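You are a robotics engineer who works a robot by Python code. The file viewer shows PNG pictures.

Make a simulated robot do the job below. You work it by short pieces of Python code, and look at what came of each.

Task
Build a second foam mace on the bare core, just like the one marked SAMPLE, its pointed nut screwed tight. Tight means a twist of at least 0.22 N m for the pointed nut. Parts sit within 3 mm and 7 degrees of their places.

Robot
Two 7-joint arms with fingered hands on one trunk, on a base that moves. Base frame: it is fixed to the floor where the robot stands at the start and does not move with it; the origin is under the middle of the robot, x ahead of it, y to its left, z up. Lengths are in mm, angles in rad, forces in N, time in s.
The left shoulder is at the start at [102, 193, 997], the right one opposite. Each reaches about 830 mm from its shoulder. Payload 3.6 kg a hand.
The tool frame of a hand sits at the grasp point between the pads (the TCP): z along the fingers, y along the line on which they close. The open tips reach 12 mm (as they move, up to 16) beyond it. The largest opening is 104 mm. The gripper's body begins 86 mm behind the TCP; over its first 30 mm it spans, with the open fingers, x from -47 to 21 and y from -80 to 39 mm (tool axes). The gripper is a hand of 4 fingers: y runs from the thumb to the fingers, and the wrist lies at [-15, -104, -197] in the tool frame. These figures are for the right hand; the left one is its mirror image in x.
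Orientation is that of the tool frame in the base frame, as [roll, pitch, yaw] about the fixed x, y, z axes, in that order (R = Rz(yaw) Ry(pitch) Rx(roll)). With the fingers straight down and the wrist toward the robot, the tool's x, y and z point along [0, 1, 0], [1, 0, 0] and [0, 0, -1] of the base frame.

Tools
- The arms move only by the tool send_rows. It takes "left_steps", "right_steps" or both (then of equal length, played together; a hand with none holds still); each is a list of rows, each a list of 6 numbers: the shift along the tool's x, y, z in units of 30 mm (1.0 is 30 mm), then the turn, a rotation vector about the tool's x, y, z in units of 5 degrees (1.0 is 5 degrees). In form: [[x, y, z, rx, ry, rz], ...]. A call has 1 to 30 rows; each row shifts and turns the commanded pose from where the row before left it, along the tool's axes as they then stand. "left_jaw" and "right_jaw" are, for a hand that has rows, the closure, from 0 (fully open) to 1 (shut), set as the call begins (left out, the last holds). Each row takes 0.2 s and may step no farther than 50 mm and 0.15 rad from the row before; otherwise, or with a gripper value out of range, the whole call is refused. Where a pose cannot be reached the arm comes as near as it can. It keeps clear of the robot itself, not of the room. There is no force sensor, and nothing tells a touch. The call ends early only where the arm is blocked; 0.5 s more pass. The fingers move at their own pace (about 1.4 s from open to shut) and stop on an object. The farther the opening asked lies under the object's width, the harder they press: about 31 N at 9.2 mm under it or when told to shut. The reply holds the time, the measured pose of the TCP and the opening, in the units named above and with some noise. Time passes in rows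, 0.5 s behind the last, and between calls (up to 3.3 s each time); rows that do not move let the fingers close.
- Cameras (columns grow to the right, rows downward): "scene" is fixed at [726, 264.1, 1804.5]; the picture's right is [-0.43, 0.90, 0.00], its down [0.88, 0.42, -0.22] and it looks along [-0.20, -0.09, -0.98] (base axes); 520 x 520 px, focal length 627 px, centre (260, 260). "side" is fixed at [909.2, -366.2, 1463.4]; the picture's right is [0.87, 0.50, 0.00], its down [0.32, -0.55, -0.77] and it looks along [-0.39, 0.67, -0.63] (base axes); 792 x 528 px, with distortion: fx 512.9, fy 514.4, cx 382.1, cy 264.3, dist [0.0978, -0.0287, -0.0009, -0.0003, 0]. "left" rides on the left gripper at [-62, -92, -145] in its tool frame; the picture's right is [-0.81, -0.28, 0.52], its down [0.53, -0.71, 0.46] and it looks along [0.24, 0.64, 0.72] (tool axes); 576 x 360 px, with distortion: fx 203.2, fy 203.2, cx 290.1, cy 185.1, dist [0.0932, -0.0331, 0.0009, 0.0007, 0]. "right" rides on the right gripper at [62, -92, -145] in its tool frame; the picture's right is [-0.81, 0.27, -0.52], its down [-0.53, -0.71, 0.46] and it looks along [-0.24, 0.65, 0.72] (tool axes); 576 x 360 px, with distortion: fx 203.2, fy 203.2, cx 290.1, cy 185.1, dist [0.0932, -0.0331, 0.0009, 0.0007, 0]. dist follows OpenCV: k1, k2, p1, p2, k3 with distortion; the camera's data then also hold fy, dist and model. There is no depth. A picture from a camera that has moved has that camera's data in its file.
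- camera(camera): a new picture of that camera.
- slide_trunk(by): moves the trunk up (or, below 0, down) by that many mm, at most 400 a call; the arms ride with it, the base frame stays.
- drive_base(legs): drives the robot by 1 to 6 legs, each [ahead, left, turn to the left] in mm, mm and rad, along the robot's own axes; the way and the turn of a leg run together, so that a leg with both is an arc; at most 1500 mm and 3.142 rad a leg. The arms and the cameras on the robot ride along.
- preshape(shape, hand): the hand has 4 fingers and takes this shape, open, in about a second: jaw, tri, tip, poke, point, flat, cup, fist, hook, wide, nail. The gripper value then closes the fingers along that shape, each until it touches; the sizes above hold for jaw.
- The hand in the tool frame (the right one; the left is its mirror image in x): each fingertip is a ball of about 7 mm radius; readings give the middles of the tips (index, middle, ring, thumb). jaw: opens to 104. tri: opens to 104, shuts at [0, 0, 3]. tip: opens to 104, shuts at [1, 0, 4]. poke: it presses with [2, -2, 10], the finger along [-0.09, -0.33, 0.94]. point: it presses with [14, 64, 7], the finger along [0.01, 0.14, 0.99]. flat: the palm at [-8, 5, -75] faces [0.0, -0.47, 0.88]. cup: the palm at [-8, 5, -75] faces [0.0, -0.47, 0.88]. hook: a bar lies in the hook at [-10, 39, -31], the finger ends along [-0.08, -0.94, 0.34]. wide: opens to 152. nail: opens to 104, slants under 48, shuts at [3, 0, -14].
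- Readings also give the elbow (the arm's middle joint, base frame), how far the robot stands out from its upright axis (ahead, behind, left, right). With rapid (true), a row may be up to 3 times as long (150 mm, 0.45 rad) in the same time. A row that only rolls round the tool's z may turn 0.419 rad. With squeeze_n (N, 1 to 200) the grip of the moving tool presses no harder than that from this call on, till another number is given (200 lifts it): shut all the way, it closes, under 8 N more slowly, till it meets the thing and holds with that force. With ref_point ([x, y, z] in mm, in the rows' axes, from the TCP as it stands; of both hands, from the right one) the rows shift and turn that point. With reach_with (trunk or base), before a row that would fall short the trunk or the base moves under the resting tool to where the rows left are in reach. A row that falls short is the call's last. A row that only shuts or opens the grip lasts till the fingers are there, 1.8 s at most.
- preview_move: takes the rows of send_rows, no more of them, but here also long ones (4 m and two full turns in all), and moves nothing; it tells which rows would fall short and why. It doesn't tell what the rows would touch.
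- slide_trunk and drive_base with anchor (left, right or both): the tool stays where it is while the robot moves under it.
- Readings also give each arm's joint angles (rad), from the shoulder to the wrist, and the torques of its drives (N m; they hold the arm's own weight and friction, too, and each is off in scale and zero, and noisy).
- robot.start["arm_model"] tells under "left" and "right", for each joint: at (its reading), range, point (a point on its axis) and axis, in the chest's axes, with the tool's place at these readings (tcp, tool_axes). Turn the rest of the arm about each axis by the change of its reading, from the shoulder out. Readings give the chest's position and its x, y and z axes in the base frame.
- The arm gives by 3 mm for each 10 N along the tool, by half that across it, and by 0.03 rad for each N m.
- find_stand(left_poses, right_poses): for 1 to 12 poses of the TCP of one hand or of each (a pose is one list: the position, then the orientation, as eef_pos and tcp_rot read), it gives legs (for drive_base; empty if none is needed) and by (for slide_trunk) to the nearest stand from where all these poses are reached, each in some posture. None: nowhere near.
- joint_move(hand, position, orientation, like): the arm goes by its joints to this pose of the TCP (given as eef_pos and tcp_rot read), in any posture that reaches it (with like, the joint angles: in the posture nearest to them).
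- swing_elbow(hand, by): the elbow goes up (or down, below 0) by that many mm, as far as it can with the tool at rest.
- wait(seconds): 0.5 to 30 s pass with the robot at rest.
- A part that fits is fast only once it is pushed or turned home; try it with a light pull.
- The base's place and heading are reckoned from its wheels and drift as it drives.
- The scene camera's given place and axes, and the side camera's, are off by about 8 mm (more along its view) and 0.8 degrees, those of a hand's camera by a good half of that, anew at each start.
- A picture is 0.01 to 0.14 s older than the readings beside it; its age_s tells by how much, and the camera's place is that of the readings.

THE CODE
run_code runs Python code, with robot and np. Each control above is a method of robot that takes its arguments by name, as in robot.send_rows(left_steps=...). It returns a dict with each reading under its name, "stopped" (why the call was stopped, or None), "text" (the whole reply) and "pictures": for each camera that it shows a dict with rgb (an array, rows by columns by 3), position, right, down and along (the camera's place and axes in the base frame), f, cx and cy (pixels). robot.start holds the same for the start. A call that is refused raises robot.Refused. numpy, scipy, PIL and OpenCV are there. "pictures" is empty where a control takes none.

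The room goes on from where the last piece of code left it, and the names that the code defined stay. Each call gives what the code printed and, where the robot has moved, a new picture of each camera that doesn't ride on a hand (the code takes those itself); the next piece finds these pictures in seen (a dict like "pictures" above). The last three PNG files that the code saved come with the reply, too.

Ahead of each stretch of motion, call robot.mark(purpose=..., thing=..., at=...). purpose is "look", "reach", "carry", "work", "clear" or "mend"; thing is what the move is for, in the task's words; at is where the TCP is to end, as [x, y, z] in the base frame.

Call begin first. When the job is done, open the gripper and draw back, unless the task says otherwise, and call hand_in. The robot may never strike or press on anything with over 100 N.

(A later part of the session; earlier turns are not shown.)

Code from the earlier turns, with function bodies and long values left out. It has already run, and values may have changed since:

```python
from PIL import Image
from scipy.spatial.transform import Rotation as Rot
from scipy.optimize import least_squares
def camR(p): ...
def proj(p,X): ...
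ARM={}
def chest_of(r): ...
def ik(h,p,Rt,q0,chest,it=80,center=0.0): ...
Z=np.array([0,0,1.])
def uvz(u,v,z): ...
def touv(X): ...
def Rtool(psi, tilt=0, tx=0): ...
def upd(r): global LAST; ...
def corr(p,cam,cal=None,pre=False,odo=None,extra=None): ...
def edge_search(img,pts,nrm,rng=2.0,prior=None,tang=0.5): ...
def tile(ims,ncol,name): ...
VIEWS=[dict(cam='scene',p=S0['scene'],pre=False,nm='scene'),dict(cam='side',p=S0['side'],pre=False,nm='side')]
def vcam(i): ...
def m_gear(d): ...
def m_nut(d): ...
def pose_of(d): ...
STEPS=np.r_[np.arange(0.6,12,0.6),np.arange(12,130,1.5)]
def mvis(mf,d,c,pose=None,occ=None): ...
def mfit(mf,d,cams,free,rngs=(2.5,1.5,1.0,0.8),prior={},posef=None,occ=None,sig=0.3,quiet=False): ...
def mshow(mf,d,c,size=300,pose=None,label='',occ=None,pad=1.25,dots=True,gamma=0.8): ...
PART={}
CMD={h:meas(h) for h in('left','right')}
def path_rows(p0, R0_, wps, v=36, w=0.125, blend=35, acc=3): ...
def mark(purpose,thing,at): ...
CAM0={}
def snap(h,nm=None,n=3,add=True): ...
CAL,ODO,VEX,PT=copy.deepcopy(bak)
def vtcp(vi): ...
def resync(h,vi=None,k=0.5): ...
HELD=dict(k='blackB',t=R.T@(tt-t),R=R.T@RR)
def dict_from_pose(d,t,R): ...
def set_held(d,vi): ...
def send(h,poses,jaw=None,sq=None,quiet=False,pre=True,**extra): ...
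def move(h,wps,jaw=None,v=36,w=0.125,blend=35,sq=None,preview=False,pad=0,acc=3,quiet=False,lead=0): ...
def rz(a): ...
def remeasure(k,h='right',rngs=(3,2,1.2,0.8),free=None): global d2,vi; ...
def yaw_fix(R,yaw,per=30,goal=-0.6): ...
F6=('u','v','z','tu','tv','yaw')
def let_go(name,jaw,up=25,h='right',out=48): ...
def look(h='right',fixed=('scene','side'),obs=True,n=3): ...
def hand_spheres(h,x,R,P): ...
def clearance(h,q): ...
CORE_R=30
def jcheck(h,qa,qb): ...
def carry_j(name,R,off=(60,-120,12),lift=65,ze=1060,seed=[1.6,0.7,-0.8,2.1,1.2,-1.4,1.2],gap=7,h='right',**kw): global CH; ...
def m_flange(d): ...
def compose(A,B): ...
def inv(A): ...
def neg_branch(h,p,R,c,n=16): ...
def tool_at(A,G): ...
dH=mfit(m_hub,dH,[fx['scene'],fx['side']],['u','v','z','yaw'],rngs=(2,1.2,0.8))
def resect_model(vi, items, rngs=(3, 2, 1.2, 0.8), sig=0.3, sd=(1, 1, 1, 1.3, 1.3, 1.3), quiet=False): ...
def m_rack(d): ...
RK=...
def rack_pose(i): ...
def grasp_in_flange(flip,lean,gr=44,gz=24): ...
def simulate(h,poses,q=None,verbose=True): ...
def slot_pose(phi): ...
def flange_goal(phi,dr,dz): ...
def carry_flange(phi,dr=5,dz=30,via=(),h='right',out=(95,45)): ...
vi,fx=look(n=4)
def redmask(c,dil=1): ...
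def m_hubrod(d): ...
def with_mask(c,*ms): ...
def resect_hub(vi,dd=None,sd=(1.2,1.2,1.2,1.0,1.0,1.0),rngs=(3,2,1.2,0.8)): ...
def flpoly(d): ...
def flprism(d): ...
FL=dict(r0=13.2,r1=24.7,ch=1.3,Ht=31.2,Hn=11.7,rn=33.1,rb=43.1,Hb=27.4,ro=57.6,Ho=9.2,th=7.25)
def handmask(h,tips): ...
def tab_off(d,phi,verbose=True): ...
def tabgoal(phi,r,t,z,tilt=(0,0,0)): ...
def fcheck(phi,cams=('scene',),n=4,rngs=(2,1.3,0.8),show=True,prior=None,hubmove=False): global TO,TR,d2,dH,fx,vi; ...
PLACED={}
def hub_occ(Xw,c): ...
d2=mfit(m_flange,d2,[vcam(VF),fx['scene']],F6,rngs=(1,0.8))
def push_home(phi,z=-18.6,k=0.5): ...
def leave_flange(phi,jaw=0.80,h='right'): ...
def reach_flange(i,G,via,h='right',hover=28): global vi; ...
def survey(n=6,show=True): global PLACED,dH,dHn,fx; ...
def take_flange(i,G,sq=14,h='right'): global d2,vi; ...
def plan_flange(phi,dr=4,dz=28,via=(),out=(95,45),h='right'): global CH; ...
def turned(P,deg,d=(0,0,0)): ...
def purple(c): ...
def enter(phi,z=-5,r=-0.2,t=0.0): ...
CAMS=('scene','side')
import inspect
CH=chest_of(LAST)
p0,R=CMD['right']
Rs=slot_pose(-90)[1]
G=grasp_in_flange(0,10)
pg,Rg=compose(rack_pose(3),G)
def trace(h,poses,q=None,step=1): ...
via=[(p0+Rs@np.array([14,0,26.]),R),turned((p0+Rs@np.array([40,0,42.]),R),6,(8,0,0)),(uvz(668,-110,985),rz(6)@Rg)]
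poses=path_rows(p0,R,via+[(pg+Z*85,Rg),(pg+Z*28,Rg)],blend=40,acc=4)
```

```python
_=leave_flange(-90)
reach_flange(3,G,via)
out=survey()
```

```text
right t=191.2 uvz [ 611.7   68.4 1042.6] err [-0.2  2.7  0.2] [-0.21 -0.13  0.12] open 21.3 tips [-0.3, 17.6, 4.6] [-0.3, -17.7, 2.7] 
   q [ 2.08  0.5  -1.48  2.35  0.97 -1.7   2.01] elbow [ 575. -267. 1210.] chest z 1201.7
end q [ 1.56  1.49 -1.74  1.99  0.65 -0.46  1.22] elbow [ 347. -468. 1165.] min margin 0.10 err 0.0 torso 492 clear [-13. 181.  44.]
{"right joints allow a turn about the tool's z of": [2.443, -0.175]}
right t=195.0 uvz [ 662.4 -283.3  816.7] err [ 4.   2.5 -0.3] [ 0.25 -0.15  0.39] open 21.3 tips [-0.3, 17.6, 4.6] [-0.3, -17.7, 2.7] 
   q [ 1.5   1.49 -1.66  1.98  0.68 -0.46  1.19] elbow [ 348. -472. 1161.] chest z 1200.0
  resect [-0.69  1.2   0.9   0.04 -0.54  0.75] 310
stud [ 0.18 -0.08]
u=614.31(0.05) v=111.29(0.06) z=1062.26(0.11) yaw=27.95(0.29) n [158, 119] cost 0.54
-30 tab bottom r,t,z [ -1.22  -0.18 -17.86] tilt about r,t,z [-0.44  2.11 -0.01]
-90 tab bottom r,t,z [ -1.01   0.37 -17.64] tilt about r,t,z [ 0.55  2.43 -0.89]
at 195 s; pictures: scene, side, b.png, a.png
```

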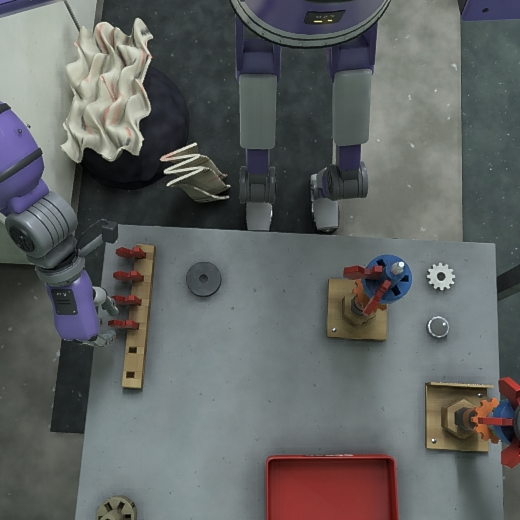

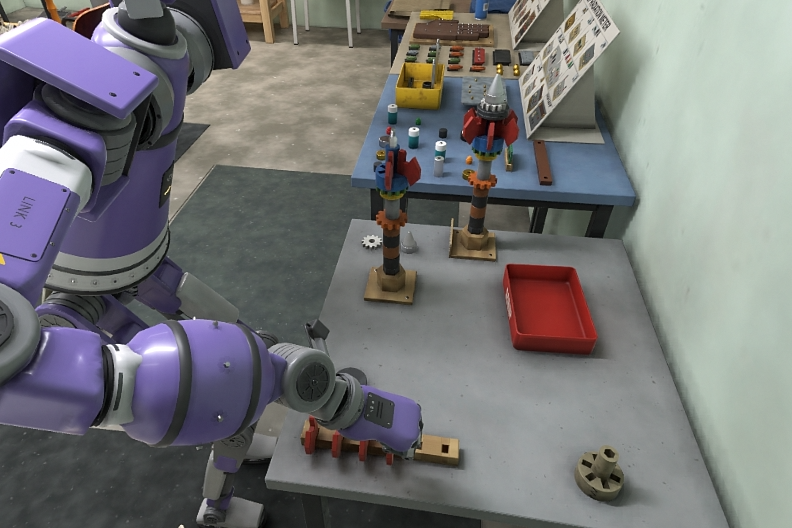

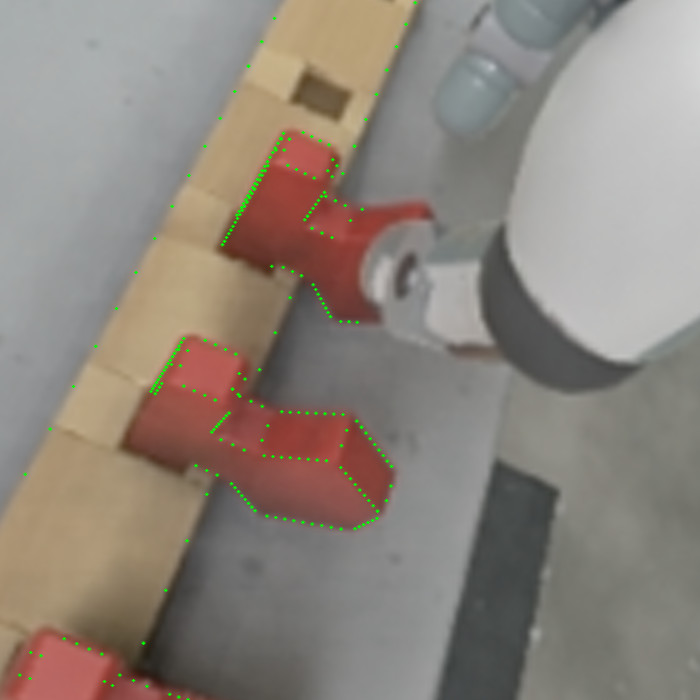

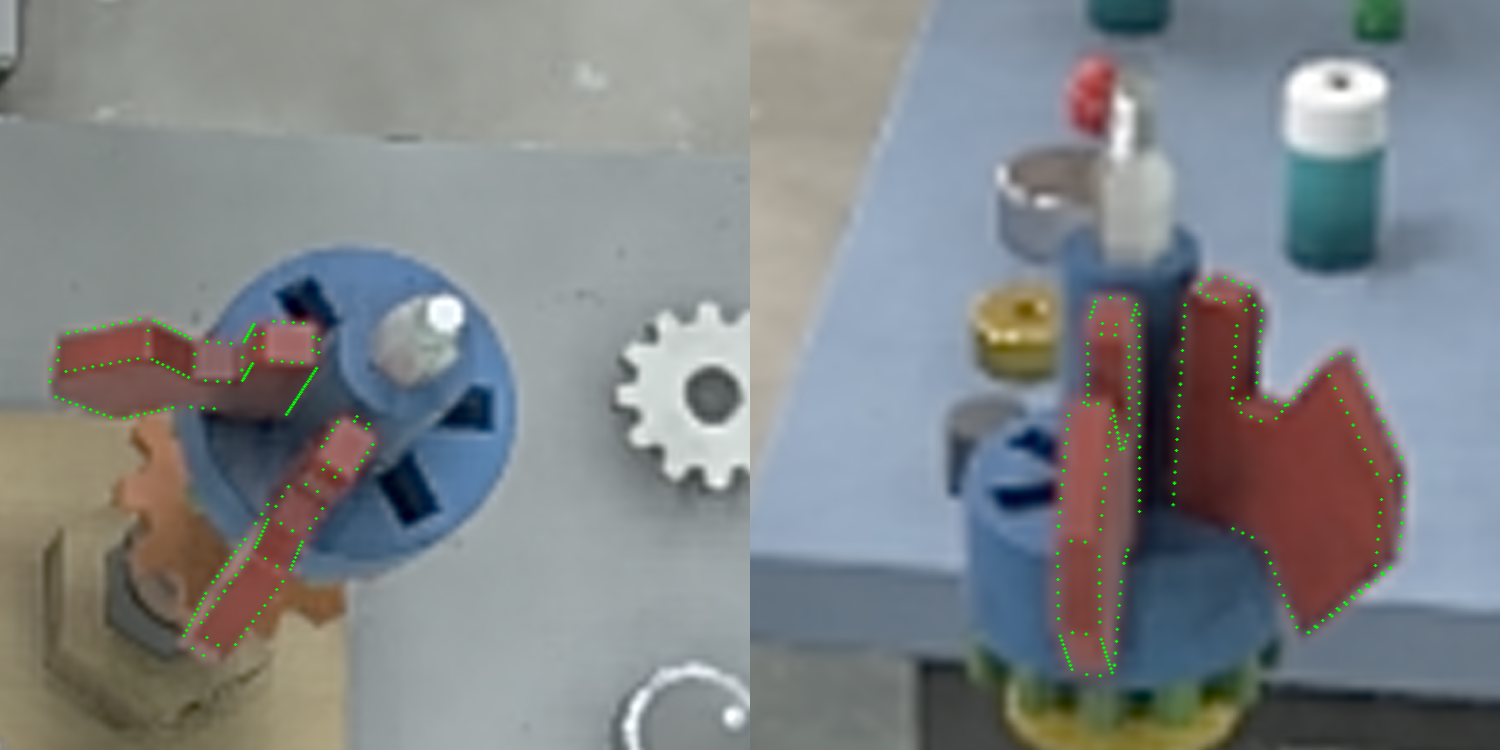

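```python
for k in('u','v','yaw'): dH[k]=0.5*(dH[k]+dHn[k]) if k=='yaw' else dHn[k]
take_flange(3,G)
```

```text
{"right joints allow a turn about the tool's z of": [2.443, -0.175]}
right t=196.3 uvz [ 658.6 -286.3  790. ] err [ 0.1 -0.6  1. ] [ 0.25 -0.15  0.39] open 21.3 tips [-0.3, 17.6, 4.6] [-0.3, -17.7, 2.7] 
   q [ 1.43  1.45 -1.66  1.93  0.55 -0.41  1.3 ] elbow [ 356. -463. 1152.] chest z 1200.0
right t=197.8 uvz [ 659.8 -286.3  791.6] err [ 1.3 -0.5  2.6] [ 0.19 -0.04  0.3 ] open 3.7 tips [5.2, 8.1, 4.0] [2.1, -8.9, 2.6] 
   q [ 1.43  1.45 -1.66  1.93  0.55 -0.41  1.3 ] elbow [ 356. -463. 1152.] chest z 1200.1
  resect [-1.58  0.63  0.36  0.05 -0.85  0.5 ] 251
u=657.37(0.29) v=-239.15(0.15) tu=0.36(0.28) tv=0.17(0.34) yaw=-90.23(0.46) n [80] cost 0.67
in hand [39.96 -2.35 35.69] was [0. 0. 0.]
tips in flange [array([40.8,  9.9, 23.7]), array([43.9, -7.1, 24.3])]
at 198 s; pictures: scene, side, b.png
```

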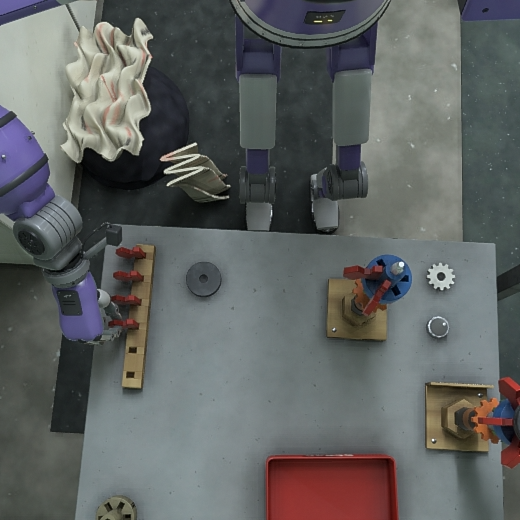

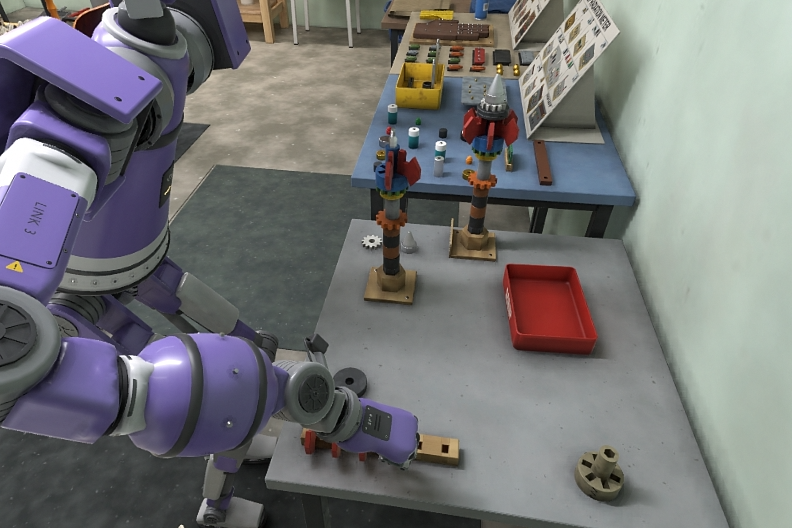

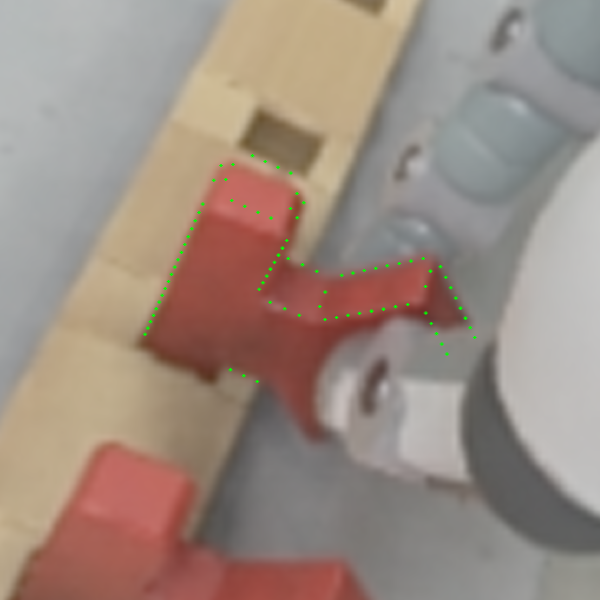

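```python
print(LAST['right_fingertips'], LAST['right_opening'])
p=snap('right'); vi=len(VIEWS)-1; VEX[vi]=VEX[vi-1].copy(); resect_model(vi,[(m_rack,RK)])
print(p['tips'])
def occ_r(Xw,c): return Xw[:,2]<RK['z']+RK['kz']+1
d3=mfit(m_flange,d2,[vcam(vi)],F6,rngs=(3,2,1.3,0.8),prior=dict(u=1,v=1,z=2,tu=3,tv=3,yaw=3),occ=occ_r)
print({k:round(d2[k],2) for k in F6}); print({k:round(dict_from_pose(FL,*rack_pose(3))[k],2) for k in F6})
c=vcam(vi)
tile([mshow(m_flange,d3,c,800,pad=1.7,gamma=0.6,occ=occ_r),np.array(Image.fromarray(c['rgb'].astype(np.uint8)).resize((1152,720),Image.BICUBIC))],2,'b.png')
```

```text
[[5.2, 8.1, 4.0], [-8.5, -3.5, -51.9], [-24.8, -7.3, -60.0], [2.1, -8.9, 2.6]] 3.7
  resect [-1.58  0.63  0.41 -0.01 -0.85  0.52] 249
[[  5.2   8.1   4. ]
 [ -8.5  -3.5 -51.9]
 [-24.8  -7.3 -60. ]
 [  2.1  -8.9   2.6]]
u=655.72(0.34) v=-239.05(0.09) z=764.20(0.48) tu=0.39(0.18) tv=-2.25(0.35) yaw=-87.19(0.36) n [107] cost 0.44
{'u': 657.37, 'v': -239.15, 'z': 763.09, 'tu': 0.36, 'tv': 0.17, 'yaw': -90.23}
{'u': 657.86, 'v': -239.75, 'z': 763.09, 'tu': 2.36, 'tv': -0.04, 'yaw': -91.02}
at 198 s; pictures: none, as the robot has not moved
```

```python
Image.fromarray(mshow(m_flange,d3,c,800,pad=1.7,gamma=0.6,occ=occ_r)).save('b.png')
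Image.fromarray(c['rgb'].astype(np.uint8)).resize((1440,900),Image.BICUBIC).save('c.png')
t,R=vtcp(vi); A=inv(pose_of(d3)); print('tips in flange',[(A[0]+A[1]@(t+R@x)).round(1) for x in p['tips'][[0,3]]])
print(FL)
```

```text
tips in flange [array([41.5, 10.3, 22.1]), array([43.7, -6.8, 23.4])]
{'r0': 13.0, 'r1': 24.4, 'ch': 1.3, 'Ht': 31.0, 'Hn': 11.633608334630873, 'rn': 33.008203946106356, 'rb': 43.1, 'Hb': 27.366004351265552, 'ro': 57.6, 'Ho': 9.2, 'th': 7.25}
at 198 s; pictures: b.png, c.png
```

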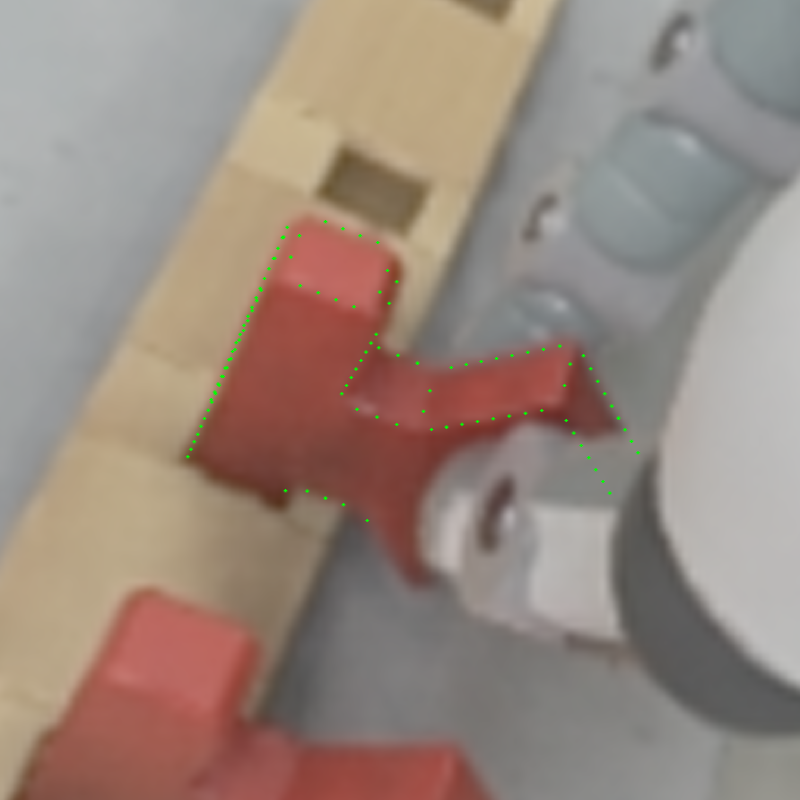

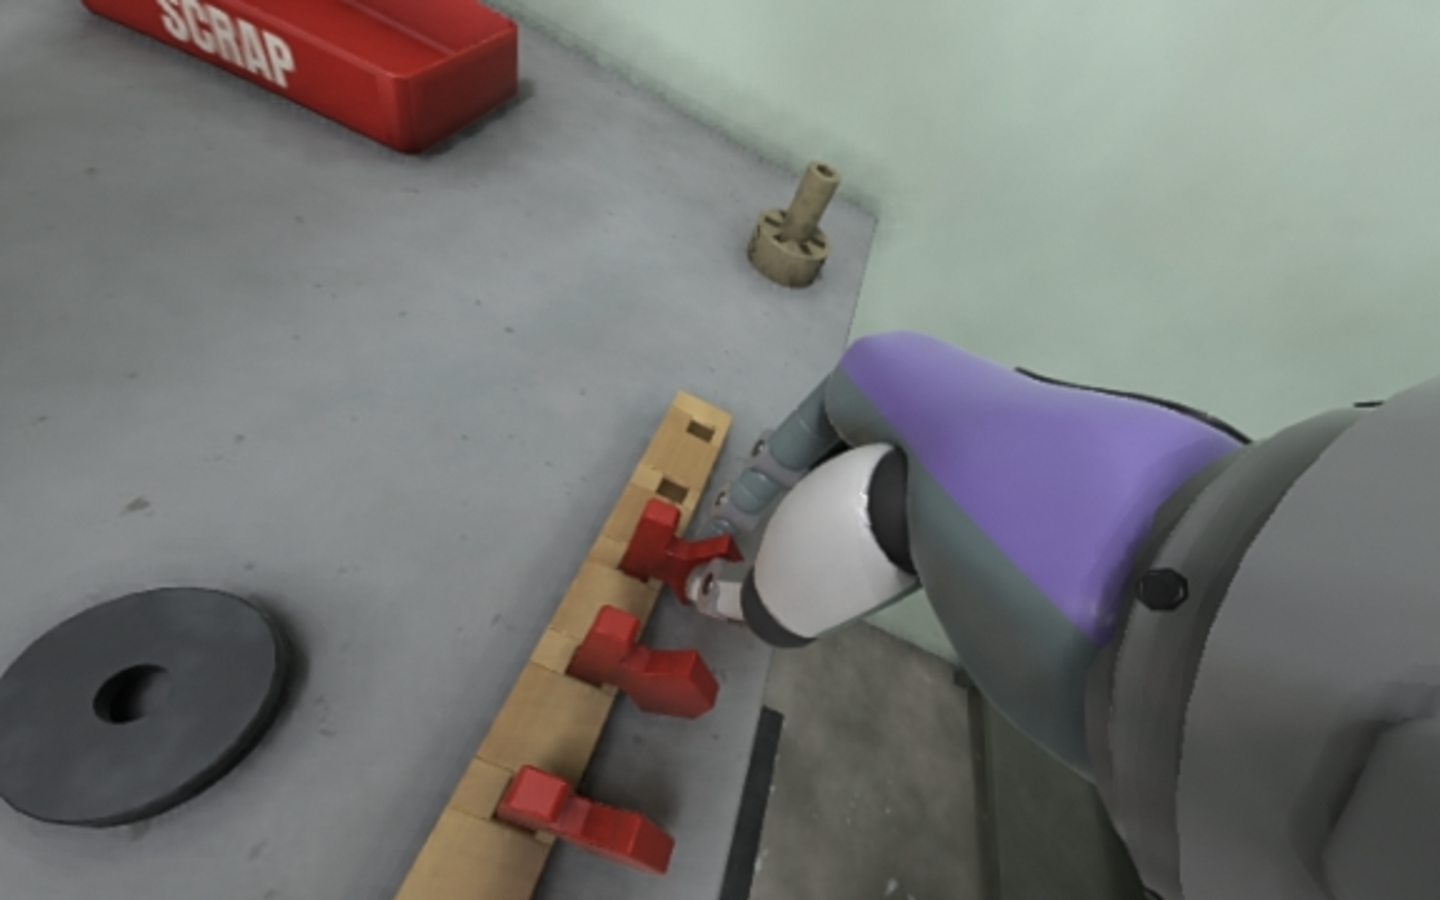

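```python
d2=d3; set_held(d2,vi); resync('right',vi)
g=flange_goal(30,95,45); print(touv(g[0]))
mid=(uvz(715,-60,1010),Rtool(60,10))
p0,Rc=CMD['right']; up=Z
poses=path_rows(p0,Rc,[(p0+up*80,Rc),mid,flange_goal(30,50,55),flange_goal(30,4,28)],blend=50,acc=4); CH=chest_of(LAST); q=trace('right',poses); simulate('right',[flange_goal(30,0,0)],q=q)
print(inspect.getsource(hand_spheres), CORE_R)
```

```text
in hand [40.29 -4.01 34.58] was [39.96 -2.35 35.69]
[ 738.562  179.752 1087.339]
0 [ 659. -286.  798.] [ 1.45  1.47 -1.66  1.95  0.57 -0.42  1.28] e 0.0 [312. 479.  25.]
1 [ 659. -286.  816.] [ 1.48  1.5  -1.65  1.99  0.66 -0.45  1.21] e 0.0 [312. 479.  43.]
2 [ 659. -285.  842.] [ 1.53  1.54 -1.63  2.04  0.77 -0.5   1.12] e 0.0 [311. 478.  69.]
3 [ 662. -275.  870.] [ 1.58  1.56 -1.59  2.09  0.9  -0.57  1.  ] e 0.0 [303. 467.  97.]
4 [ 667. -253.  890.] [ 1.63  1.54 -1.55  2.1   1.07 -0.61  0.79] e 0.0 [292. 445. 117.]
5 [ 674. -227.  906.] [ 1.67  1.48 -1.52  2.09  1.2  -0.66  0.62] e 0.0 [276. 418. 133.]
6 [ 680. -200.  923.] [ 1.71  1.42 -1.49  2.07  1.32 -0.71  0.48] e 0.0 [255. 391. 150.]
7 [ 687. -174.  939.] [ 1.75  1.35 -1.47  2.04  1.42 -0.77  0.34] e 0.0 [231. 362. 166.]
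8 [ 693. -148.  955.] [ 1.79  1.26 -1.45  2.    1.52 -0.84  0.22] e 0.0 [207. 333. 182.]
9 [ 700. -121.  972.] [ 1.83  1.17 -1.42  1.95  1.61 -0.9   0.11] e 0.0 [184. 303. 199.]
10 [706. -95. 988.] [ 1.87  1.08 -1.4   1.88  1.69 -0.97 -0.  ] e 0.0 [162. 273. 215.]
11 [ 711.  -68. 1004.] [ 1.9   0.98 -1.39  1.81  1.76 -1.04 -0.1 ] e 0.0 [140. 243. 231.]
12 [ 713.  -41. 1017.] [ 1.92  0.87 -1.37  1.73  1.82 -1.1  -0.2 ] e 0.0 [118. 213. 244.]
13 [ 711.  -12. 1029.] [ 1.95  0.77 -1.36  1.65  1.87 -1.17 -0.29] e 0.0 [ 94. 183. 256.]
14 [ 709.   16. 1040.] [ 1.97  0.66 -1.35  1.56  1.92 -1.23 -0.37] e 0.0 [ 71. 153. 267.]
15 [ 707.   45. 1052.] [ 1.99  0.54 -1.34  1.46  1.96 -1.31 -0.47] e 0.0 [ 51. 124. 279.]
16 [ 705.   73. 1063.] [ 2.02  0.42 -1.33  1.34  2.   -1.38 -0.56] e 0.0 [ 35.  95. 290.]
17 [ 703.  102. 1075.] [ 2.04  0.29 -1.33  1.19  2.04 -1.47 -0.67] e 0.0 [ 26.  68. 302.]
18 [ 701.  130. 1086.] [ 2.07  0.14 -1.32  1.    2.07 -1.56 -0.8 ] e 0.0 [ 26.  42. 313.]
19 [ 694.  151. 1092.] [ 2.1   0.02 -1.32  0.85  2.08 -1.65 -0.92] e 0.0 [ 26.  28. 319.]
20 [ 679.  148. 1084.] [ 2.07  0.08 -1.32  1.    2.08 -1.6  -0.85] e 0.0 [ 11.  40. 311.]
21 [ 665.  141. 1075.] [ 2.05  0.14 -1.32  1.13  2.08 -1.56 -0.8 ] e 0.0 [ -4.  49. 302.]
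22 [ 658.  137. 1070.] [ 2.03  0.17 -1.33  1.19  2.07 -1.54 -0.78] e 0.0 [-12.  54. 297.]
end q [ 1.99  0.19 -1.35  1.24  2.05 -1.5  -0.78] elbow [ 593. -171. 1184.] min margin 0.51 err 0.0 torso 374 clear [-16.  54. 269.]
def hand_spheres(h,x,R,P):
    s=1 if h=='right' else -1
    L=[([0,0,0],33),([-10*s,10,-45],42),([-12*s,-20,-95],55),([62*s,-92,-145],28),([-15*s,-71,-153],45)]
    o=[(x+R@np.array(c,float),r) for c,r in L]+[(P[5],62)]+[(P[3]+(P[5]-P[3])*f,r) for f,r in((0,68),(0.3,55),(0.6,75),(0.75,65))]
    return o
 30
at 198 s; pictures: none, as the robot has not moved
```

```python
def fl_outline():
    d=FL; top=[(d['r0'],d['Ht']),(d['r1'],d['Ht']),(d['r1'],d['Hn']),(d['rn'],d['Hn']),(d['rb'],d['Hb']),(d['ro'],d['Ho'])]
    P=np.array(top+[(r,-z) for r,z in top[::-1]]+[top[0]]); P[:,1]+=13.1
    o=[np.linspace(P[i],P[i+1],max(2,int(np.linalg.norm(P[i+1]-P[i])/2))) for i in range(len(P)-1)]; o=np.vstack(o)
    return np.vstack([np.c_[o[:,0],np.full(len(o),s*3.6),o[:,1]] for s in(-1,1)])
FLO=fl_outline()
from scipy.spatial import cKDTree
def mace_pts():
    pts=[]
    for ph in PLACED:
        t,R=slot_pose(ph); pts.append(t+FLO@R.T)
    t,R=slot_pose(0); a=np.linspace(0,2*np.pi,40)
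    for r,zs in((12,np.arange(0,46,3)),(7,np.arange(46,78,3)),(29,np.arange(-22,1,3))):
        for z in zs: pts.append(t+np.c_[r*np.cos(a),r*np.sin(a),np.full(40,z)]@R.T)
    return np.vstack(pts)
def held_clear(poses):
    T=cKDTree(mace_pts()); o=[]
    for P in poses:
        t,R=compose(P,(HELD['t'],HELD['R'])); o.append(T.query(t+FLO@R.T)[0].min())
    return np.round(o)
poses=path_rows(p0,Rc,[(p0+up*80,Rc),(uvz(722,-30,1040),Rtool(70,10)),(uvz(715,95,1105),flange_goal(30,0,0)[1]),flange_goal(30,22,52),flange_goal(30,4,28)],blend=50,acc=4); q=trace('right',poses); print(held_clear(poses))
```

```text
0 [ 659. -286.  798.] [ 1.45  1.47 -1.66  1.95  0.57 -0.42  1.28] e 0.0 [312. 479.  25.]
1 [ 659. -286.  816.] [ 1.48  1.5  -1.65  1.99  0.66 -0.45  1.21] e 0.0 [312. 479.  43.]
2 [ 659. -285.  843.] [ 1.53  1.54 -1.63  2.04  0.77 -0.51  1.11] e 0.0 [311. 478.  70.]
3 [ 662. -275.  871.] [ 1.59  1.56 -1.59  2.09  0.9  -0.57  0.99] e 0.0 [303. 467.  98.]
4 [ 667. -253.  891.] [ 1.63  1.54 -1.55  2.1   1.08 -0.61  0.78] e 0.0 [293. 445. 118.]
5 [ 673. -227.  908.] [ 1.67  1.49 -1.52  2.09  1.22 -0.66  0.61] e 0.0 [278. 418. 135.]
6 [ 680. -201.  926.] [ 1.71  1.42 -1.49  2.07  1.34 -0.72  0.46] e 0.0 [256. 392. 153.]
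7 [ 686. -175.  943.] [ 1.76  1.35 -1.46  2.04  1.45 -0.78  0.32] e 0.0 [232. 364. 170.]
8 [ 693. -150.  960.] [ 1.8   1.27 -1.44  2.    1.54 -0.84  0.2 ] e 0.0 [209. 335. 187.]
9 [ 699. -124.  978.] [ 1.84  1.18 -1.41  1.94  1.63 -0.91  0.08] e 0.0 [186. 305. 204.]
10 [705. -98. 995.] [ 1.87  1.08 -1.39  1.88  1.71 -0.98 -0.02] e 0.0 [165. 276. 222.]
11 [ 712.  -72. 1012.] [ 1.91  0.98 -1.37  1.79  1.79 -1.06 -0.13] e 0.0 [144. 247. 239.]
12 [ 717.  -47. 1029.] [ 1.94  0.87 -1.35  1.7   1.85 -1.13 -0.24] e 0.0 [125. 218. 256.]
13 [ 720.  -23. 1043.] [ 1.96  0.77 -1.34  1.6   1.91 -1.21 -0.34] e 0.0 [108. 192. 270.]
14 [ 720.   -2. 1054.] [ 1.99  0.67 -1.33  1.51  1.96 -1.29 -0.45] e 0.0 [ 92. 169. 281.]
15 [ 719.   18. 1065.] [ 2.01  0.58 -1.32  1.41  2.   -1.37 -0.55] e 0.0 [ 77. 147. 292.]
16 [ 718.   38. 1075.] [ 2.03  0.47 -1.31  1.29  2.04 -1.45 -0.65] e 0.0 [ 64. 125. 302.]
17 [ 717.   58. 1086.] [ 2.06  0.36 -1.31  1.16  2.07 -1.54 -0.76] e 0.0 [ 52. 104. 313.]
18 [ 716.   78. 1096.] [ 2.09  0.24 -1.31  1.01  2.09 -1.64 -0.87] e 0.0 [ 44.  84. 323.]
19 [ 708.  101. 1102.] [ 2.11  0.14 -1.31  0.9   2.1  -1.7  -0.96] e 0.0 [ 32.  65. 329.]
20 [ 689.  127. 1098.] [ 2.1   0.11 -1.31  0.97  2.1  -1.65 -0.88] e 0.0 [ 13.  50. 325.]
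21 [ 673.  142. 1090.] [ 2.08  0.11 -1.32  1.05  2.09 -1.6  -0.82] e 0.0 [  3.  49. 317.]
22 [ 663.  139. 1077.] [ 2.05  0.15 -1.33  1.14  2.08 -1.56 -0.79] e 0.0 [ -7.  52. 304.]
23 [ 658.  137. 1070.] [ 2.04  0.17 -1.33  1.19  2.08 -1.54 -0.78] e 0.0 [-12.  54. 297.]
[369. 360. 346. 325. 298. 270. 242. 215. 190. 166. 145. 127. 111.  95.  79.  63.  49.  35.  29.  21.  17.  20.  11.   5.]
at 198 s; pictures: none, as the robot has not moved
```

```python
mark('carry','red flange',flange_goal(30,0,0)[0]); send('right',poses)
fcheck(30,cams=CAMS,rngs=(4,3,2,1.3,0.8),prior=dict(tu=4,tv=4,yaw=4,z=2))
```

```text
{"right joints allow a turn about the tool's z of": [3.142, -0.698]}
right t=203.1 uvz [ 658.2  138.5 1069.4] err [-0.1  1.5 -0.8] [-0.33 -0.32 -0.13] open 3.0 tips [0.4, 8.2, 4.0] [0.3, -9.3, 3.2] 
   q [ 2.06  0.17 -1.37  1.18  2.11 -1.52 -0.79] elbow [ 591. -162. 1208.] chest z 1200.1
stud [ 0.18 -0.1 ]
  resect [-0.22 -0.49  0.69  0.07  0.33 -0.16] 102
u=617.08(0.08) v=115.76(0.16) z=1042.31(0.20) tu=-4.42(0.13) tv=-1.86(0.11) yaw=26.49(0.27) n [131, 114, 43] cost 0.60
in hand [38.12 -3.64 36.25] was [40.29 -4.01 34.58]
tab bottom r,t,z [3.74 0.59 7.33] tilt about r,t,z [-4.88  0.43 -1.51]
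at 203 s; pictures: scene, side, a.png
```

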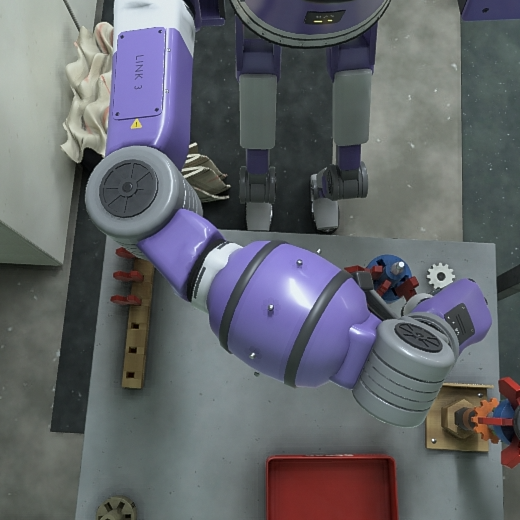

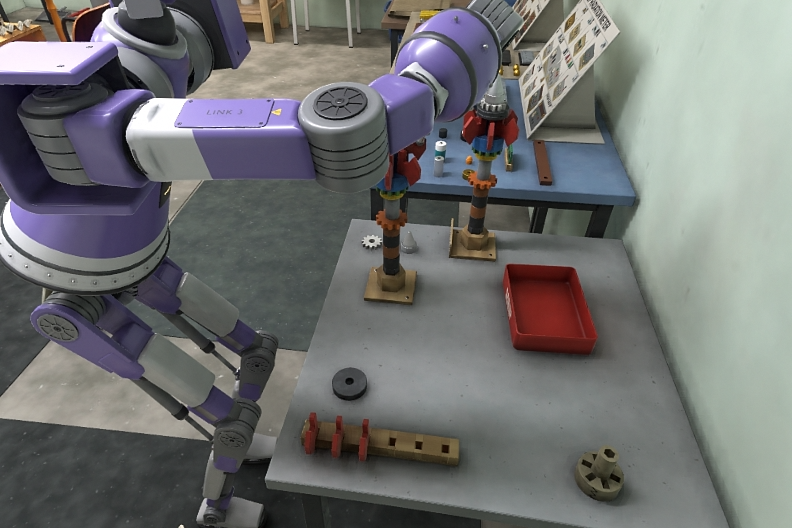

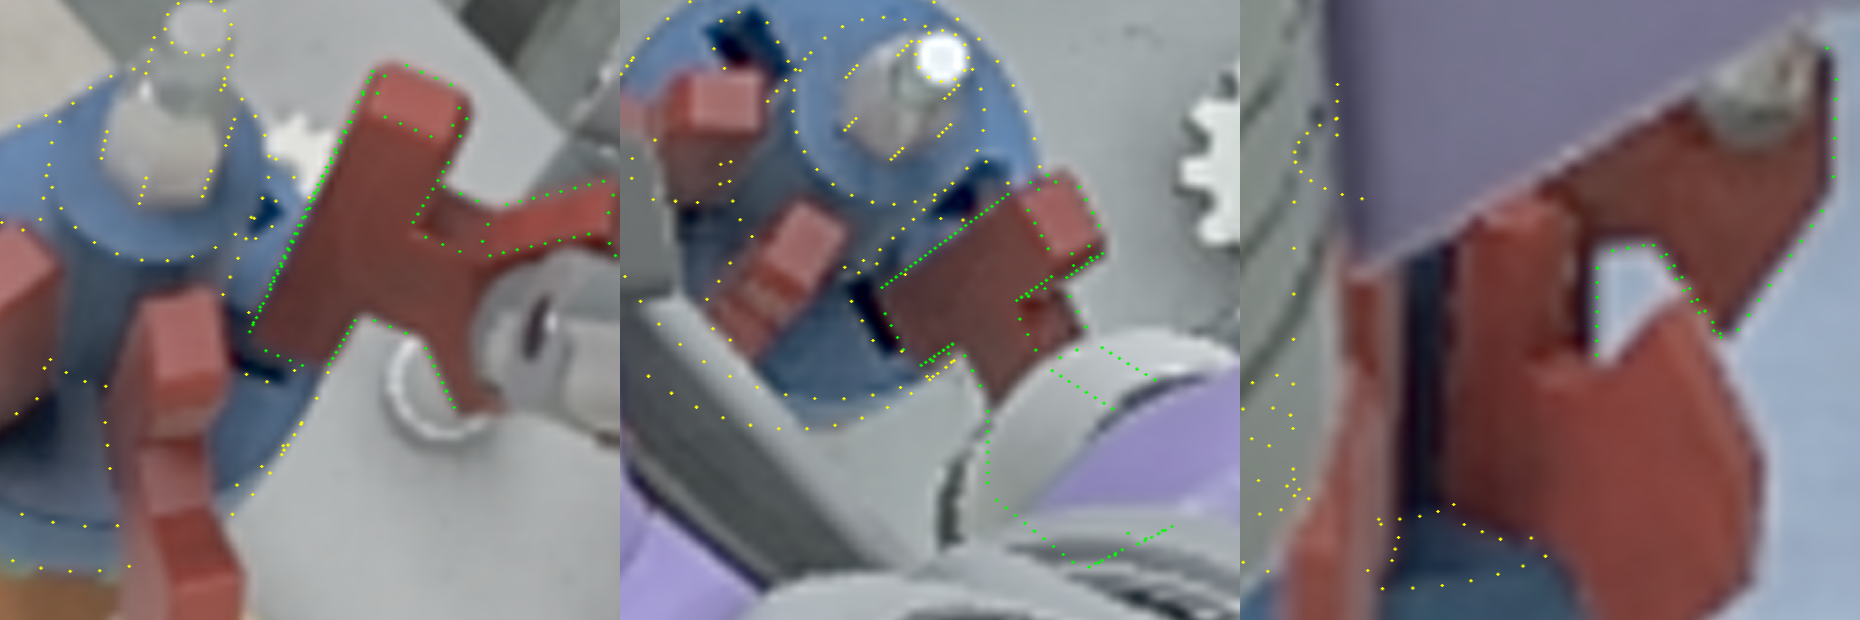

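```python
g=tabgoal(30,-0.2,0,3.0); simulate('right',[g]); move('right',[g],v=6,w=0.03,acc=2)
fcheck(30,cams=CAMS,rngs=(3,2,1.3,0.8),prior=dict(tu=2,tv=2,yaw=2,z=2))
```

```text
end q [ 2.02  0.22 -1.34  1.23  2.14 -1.49 -0.84] elbow [ 593. -179. 1194.] min margin 0.51 err 0.0 torso 375 clear [-18.  61. 293.]
{"right joints allow a turn about the tool's z of": [3.316, -0.698]}
right t=204.2 uvz [ 657.3  132.7 1065.9] err [ 3.5 -0.6  0.1] [-0.14  0.02  0.06] open 3.0 tips [0.4, 8.2, 4.0] [0.3, -9.3, 3.2] 
   q [ 2.02  0.21 -1.34  1.2   2.14 -1.51 -0.85] elbow [ 591. -175. 1192.] chest z 1200.0
stud [ 0.19 -0.1 ]
  resect [ 1.04 -0.86  0.98  0.12  0.45 -0.19] 91
u=615.05(0.10) v=111.50(0.18) z=1036.61(0.27) tu=-0.04(0.14) tv=-0.05(0.13) yaw=27.73(0.31) n [122, 98, 4] cost 0.54
in hand [37.8  -2.67 37.62] was [38.12 -3.64 36.25]
tab bottom r,t,z [ 0.1  -0.38  1.69] tilt about r,t,z [-0.17  0.03 -0.35]
at 204 s; pictures: scene, side, a.png
```

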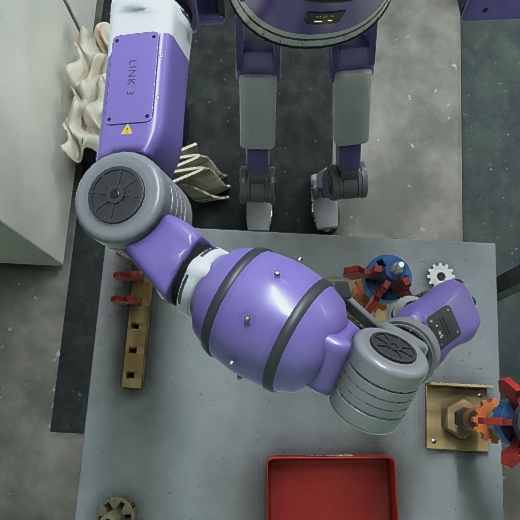

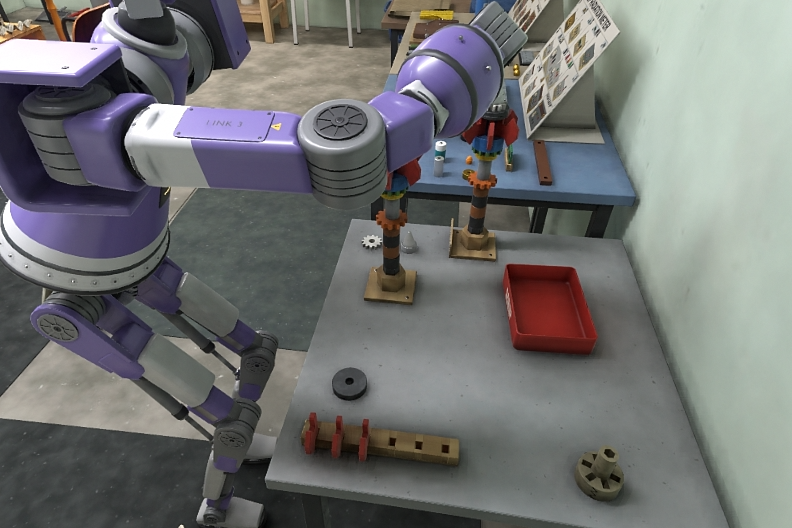

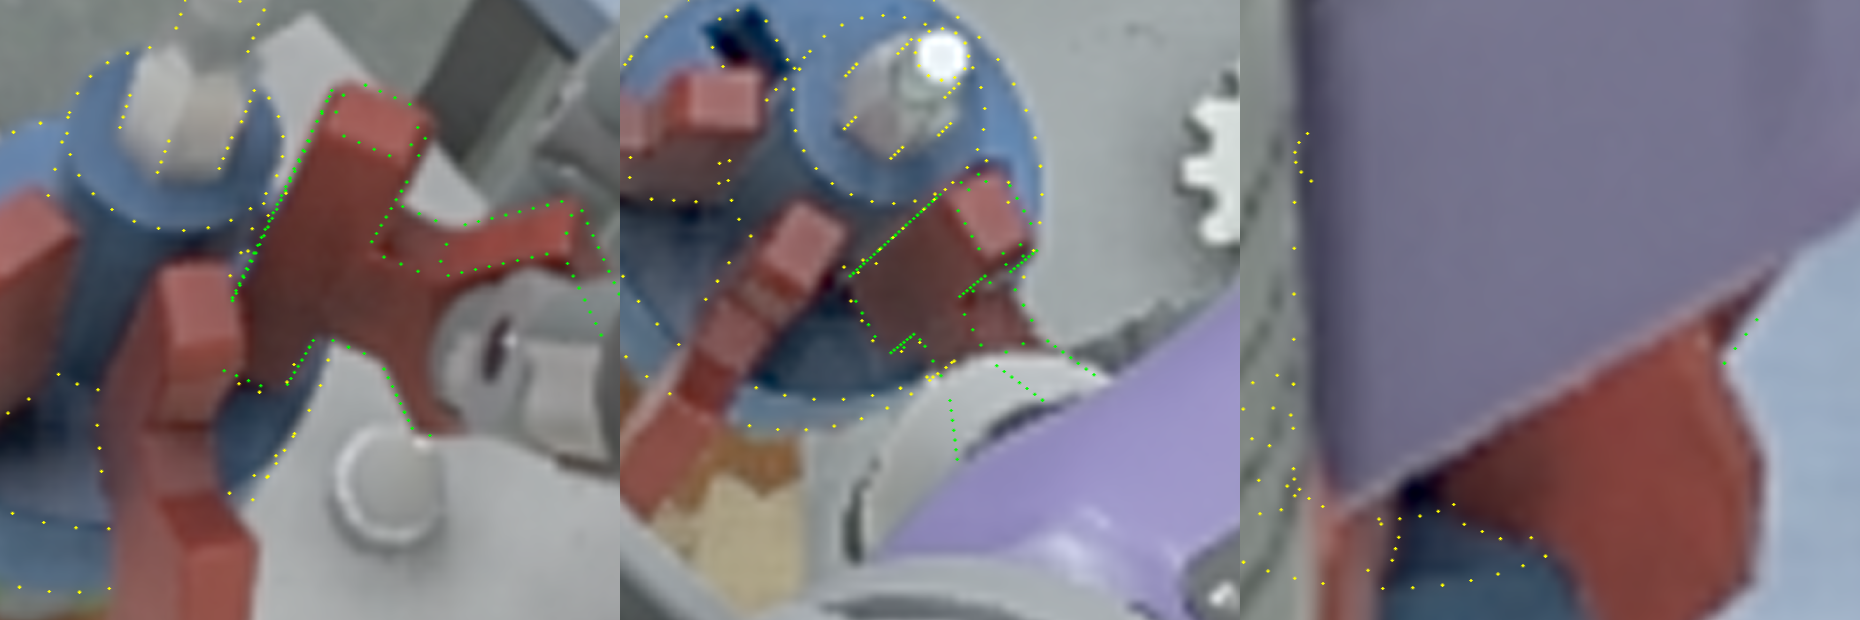

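```python
FLP={ph:d for ph,(d,o) in out.items()}
def held_occ_fn(dd):
    t,R=pose_of(dd); pr=flprism(FL)
    def occ(Xw,c):
        X=(Xw-t)@R; cam=(c['position']-t)@R; v=cam-X; v/=np.linalg.norm(v,axis=1,keepdims=True); Q=X[:,None]+v[:,None]*STEPS[None,:,None]
        return pr.inside(Q).any(1)
    return occ
def occ_except(ph):
    def occ(Xw,c):
        global PLACED
        keep=PLACED; PLACED={k:1 for k in keep if k!=ph}; r=hub_occ(Xw,c); PLACED=keep; return r
    return occ
def edges(mf,d,c,rg,occ=None):
    Xw,T,a,n,vis=mvis(mf,d,c,occ=occ); vis&=np.isfinite(a).all(1); Xw,a,n=Xw[vis],a[vis],n[vis]
    if not len(a): return np.zeros((0,3)),np.zeros((0,2)),np.zeros((0,2)),np.zeros(0)
    o,s=edge_search(c['rgb'].astype(np.float32),a,n,rg); w=np.minimum(s/10,1); k=w>0.15
    return Xw[k],a[k]+n[k]*o[k,None],n[k],w[k]
def cat(D): return [np.concatenate([d[i] for d in D]) for i in range(4)]
def rob(c,X,tg,n,w,sig=0.3):
    if not len(X): return np.zeros(0)
    q=((proj(c,X)-tg)*n).sum(1)/sig; return w*np.sign(q)*np.sqrt(np.log1p(q*q))
def jfit(stations,phi,H0=None,hsd=(2,2,2,2,2,2),rngs=(1.5,1.0,0.8),far=(),verbose=True):
    # stations: [(vi,fx)], one in-hand pose for all
    H0=H0 or (HELD['t'].copy(),HELD['R'].copy()); x=np.r_[np.zeros(6),np.concatenate([VEX[v] for v,_ in stations])]
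    cen=np.array([30,0,13.])
    def Hof(x):
        dR=Rot.from_rotvec(np.radians(x[3:6])).as_matrix(); return compose(H0,(cen-dR@cen+x[:3],dR))
    def cam_tcp(v,y):
        V_=VIEWS[v]; c=corr(V_['p'],V_['cam'],extra=y); c0=corr(CAM0[V_['cam']],V_['cam']); Rt=camR(c)@camR(c0).T; return c,(c['position']-Rt@c0['position'],Rt)
    for rg in rngs:
        DD=[]
        for j,(v,f_) in enumerate(stations):
            c,T=cam_tcp(v,x[6+6*j:12+6*j]); W=compose(T,Hof(x)); dd=dict_from_pose(FL,*W); ho=held_occ_fn(dd)
            st=[edges(m_hubrod,dH,with_mask(c,redmask(c,2)),rg)]+[edges(m_flange,d,c,rg,occ=lambda X,c,ph=ph:occ_except(ph)(X,c)|ho(X,c)) for ph,d in FLP.items()]
            st+=[edges(mf,d,with_mask(c,redmask(c,2)),rg,occ=hub_occ) for mf,d in far]
            hs=[]
            for cc in [c]+list(f_.values()):
                e=list(edges(m_flange,dd,cc,rg,occ=hub_occ)); e[0]=(e[0]-W[0])@W[1]; hs.append(e)
            DD.append((cat(st),hs))
        def f(x):
            r=[x[:6]/np.array(hsd)]
            for j,((v,f_),(st,hs)) in enumerate(zip(stations,DD)):
                y=x[6+6*j:12+6*j]; c,T=cam_tcp(v,y); W=compose(T,Hof(x)); r+=[y/np.array([1.2,1.2,1.2,1,1,1]),0.7*rob(c,*st)]
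                for cc,e in zip([c]+list(f_.values()),hs): r.append(0.7*rob(cc,e[0]@W[1].T+W[0],*e[1:]))
            return np.concatenate(r)
        s=least_squares(f,x,max_nfev=10); x=s.x
    C=np.linalg.inv(s.jac.T@s.jac); v=stations[-1][0]
    def tab(x): return tab_off(dict_from_pose(FL,*compose(cam_tcp(v,x[-6:])[1],Hof(x))),phi,False)[0]
    J=np.array([(tab(x+e*0.01)-tab(x))/0.01 for e in np.eye(len(x))]).T
    if verbose: print('H',Hof(x)[0].round(2),'cams',x[6:].round(2),'n',[(len(st[0]),[len(e[0]) for e in hs]) for st,hs in DD],'sd tab',np.sqrt(np.diag(J@C@J.T)).round(2))
    dd=dict_from_pose(FL,*compose(cam_tcp(v,x[-6:])[1],Hof(x))); tab_off(dd,phi,verbose)
    return dd,Hof(x),x
r1=jfit([(vi,fx)],30)
r2=jfit([(vi,fx)],30,far=[(m_nut,PT['nuttip']),(m_gear,PT['white'])])
Hp=(np.array([38.12,-3.64,36.25]),HELD['R'])
r3=jfit([(vi,fx)],30,H0=Hp,hsd=(.3,.3,.3,1,1,1),far=[(m_nut,PT['nuttip']),(m_gear,PT['white'])])
```

```text
H [37.83 -2.82 37.4 ] cams [ 0.86 -0.85  1.64 -0.27  0.3  -0.14] n [(331, [122, 99, 4])] sd tab [0.12 0.26 0.42]
tab bottom r,t,z [ 0.02 -0.2   1.31] tilt about r,t,z [-0.16  0.01 -0.34]
Traceback (most recent call last):
  File "code110", line 14, in edges
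    Xw,T,a,n,vis=mvis(mf,d,c,occ=occ); vis&=np.isfinite(a).all(1); Xw,a,n=Xw[vis],a[vis],n[vis]
                 ~~~~^^^^^^^^^^^^^^^^
  File "code14", line 61, in mvis
    X,T,prs,cam,t,R=mcurves(mf,d,c,pose); dd=cam-X; dd/=np.linalg.norm(dd,axis=1,keepdims=True)
                    ~~~~~~~^^^^^^^^^^^^^
  File "code14", line 57, in mcurves
    t,R=pose or pose_of(d); cam=(c['position']-t)@R; prs=mf(d); cs=[x for pr in prs for x in pr.curves(cam)]
                ~~~~~~~^^^
  File "code14", line 55, in pose_of
    return uvz(d['u'],d['v'],d['z']),rodr(U,np.radians(d.get('tu',0)))@rodr(V,np.radians(d.get('tv',0)))@rodr(Z,TH+np.radians(d.get('yaw',0)))
               ~^^^^^
IndexError: only integers, slices (`:`), ellipsis (`...`), numpy.newaxis (`None`) and integer or boolean arrays are valid indices
at 204 s; pictures: none, as the robot has not moved
```

```python
print({k:(PART[k][0].__name__,{a:(round(b,2) if isinstance(b,float) else b) for a,b in PART[k][1].items() if not a.startswith('_')}) for k in('nuttip','white','cap') if k in PART}, list(PART))
FAR=[tuple(PART['nuttip']),tuple(PART['white'])]
r2=jfit([(vi,fx)],30,far=FAR)
Hp=(np.array([38.12,-3.64,36.25]),HELD['R'])
r3=jfit([(vi,fx)],30,H0=Hp,hsd=(.3,.3,.3,1,1,1),far=FAR)
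```

```text
{'nuttip': ('m_nut', {'u': 641.12, 'v': 245.82, 'z': 790.89, 'h': np.float64(50.56), 'hc': np.float64(35.96), 'Ro': 17.27, 'Rc': 16.55, 'Rt': 2.2}), 'white': ('m_gear', {'u': 554.02, 'v': 253.88, 'z': 750.15, 'Ro': 23.57, 'Rr': 19.06, 'w': 5.43, 'ri': 7.12, 'h': 10.2, 'yaw': 2.16}), 'cap': ('m_ring', {'u': 572.1, 'v': -150.29, 'z': 753.65, 'Ro': 29.46, 'ri': 7.29, 'h': 13.7})} ['brownA', 'brownB', 'blackA', 'blackB', 'grey', 'yellow', 'cap', 'white', 'orange', 'green', 'hub', 'nuttip', 'plate', 'flange']
H [37.83 -2.82 37.42] cams [ 0.64 -1.03  1.45 -0.96  1.75 -0.48] n [(401, [122, 98, 4])] sd tab [0.12 0.25 0.42]
tab bottom r,t,z [ 0.08 -0.27  1.47] tilt about r,t,z [-0.16 -0.05 -0.36]
H [38.07 -3.41 36.35] cams [ 0.64 -1.04  1.56 -1.04  1.66 -0.49] n [(399, [120, 97, 4])] sd tab [0.12 0.23 0.32]
tab bottom r,t,z [ 0.02 -0.91  2.43] tilt about r,t,z [-0.33 -0.   -0.39]
at 204 s; pictures: none, as the robot has not moved
```

```python
STN=[(vi,fx)]
TO=np.array([0.05,-0.5,1.9]); CAMS=('scene',)
enter(30)
STN.append((vi,fx)); r=jfit(STN[-1:],30,far=FAR)
```

```text
{"right joints allow a turn about the tool's z of": [3.316, -0.698]}
right t=205.2 uvz [ 655.6  133.2 1058.4] err [ 1.4  0.6 -0.5] [-0.04  0.08  0.05] open 3.0 tips [0.4, 8.2, 4.0] [0.3, -9.3, 3.2] 
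   q [ 2.    0.21 -1.34  1.21  2.13 -1.5  -0.85] elbow [ 591. -175. 1188.] chest z 1200.0
stud [ 0.15 -0.08]
  resect [-0.8   0.69  0.65 -0.08  0.23 -0.23] 88
u=614.47(0.13) v=111.64(0.23) z=1030.50(0.26) tu=-0.67(0.18) tv=-0.04(0.16) yaw=28.67(0.35) n [107, 89] cost 0.57
in hand [37.81 -3.66 37.13] was [37.8  -2.67 37.62]
tab bottom r,t,z [-0.46  0.14 -4.53] tilt about r,t,z [-0.71  0.34  0.59]
H [37.87 -3.81 36.9 ] cams [-1.32  0.77  1.01  0.28  2.21 -0.77] n [(393, [108, 89])] sd tab [0.15 0.32 0.41]
tab bottom r,t,z [-0.5   0.31 -4.7 ] tilt about r,t,z [-0.62  0.32  0.65]
at 205 s; pictures: scene, side, a.png
```

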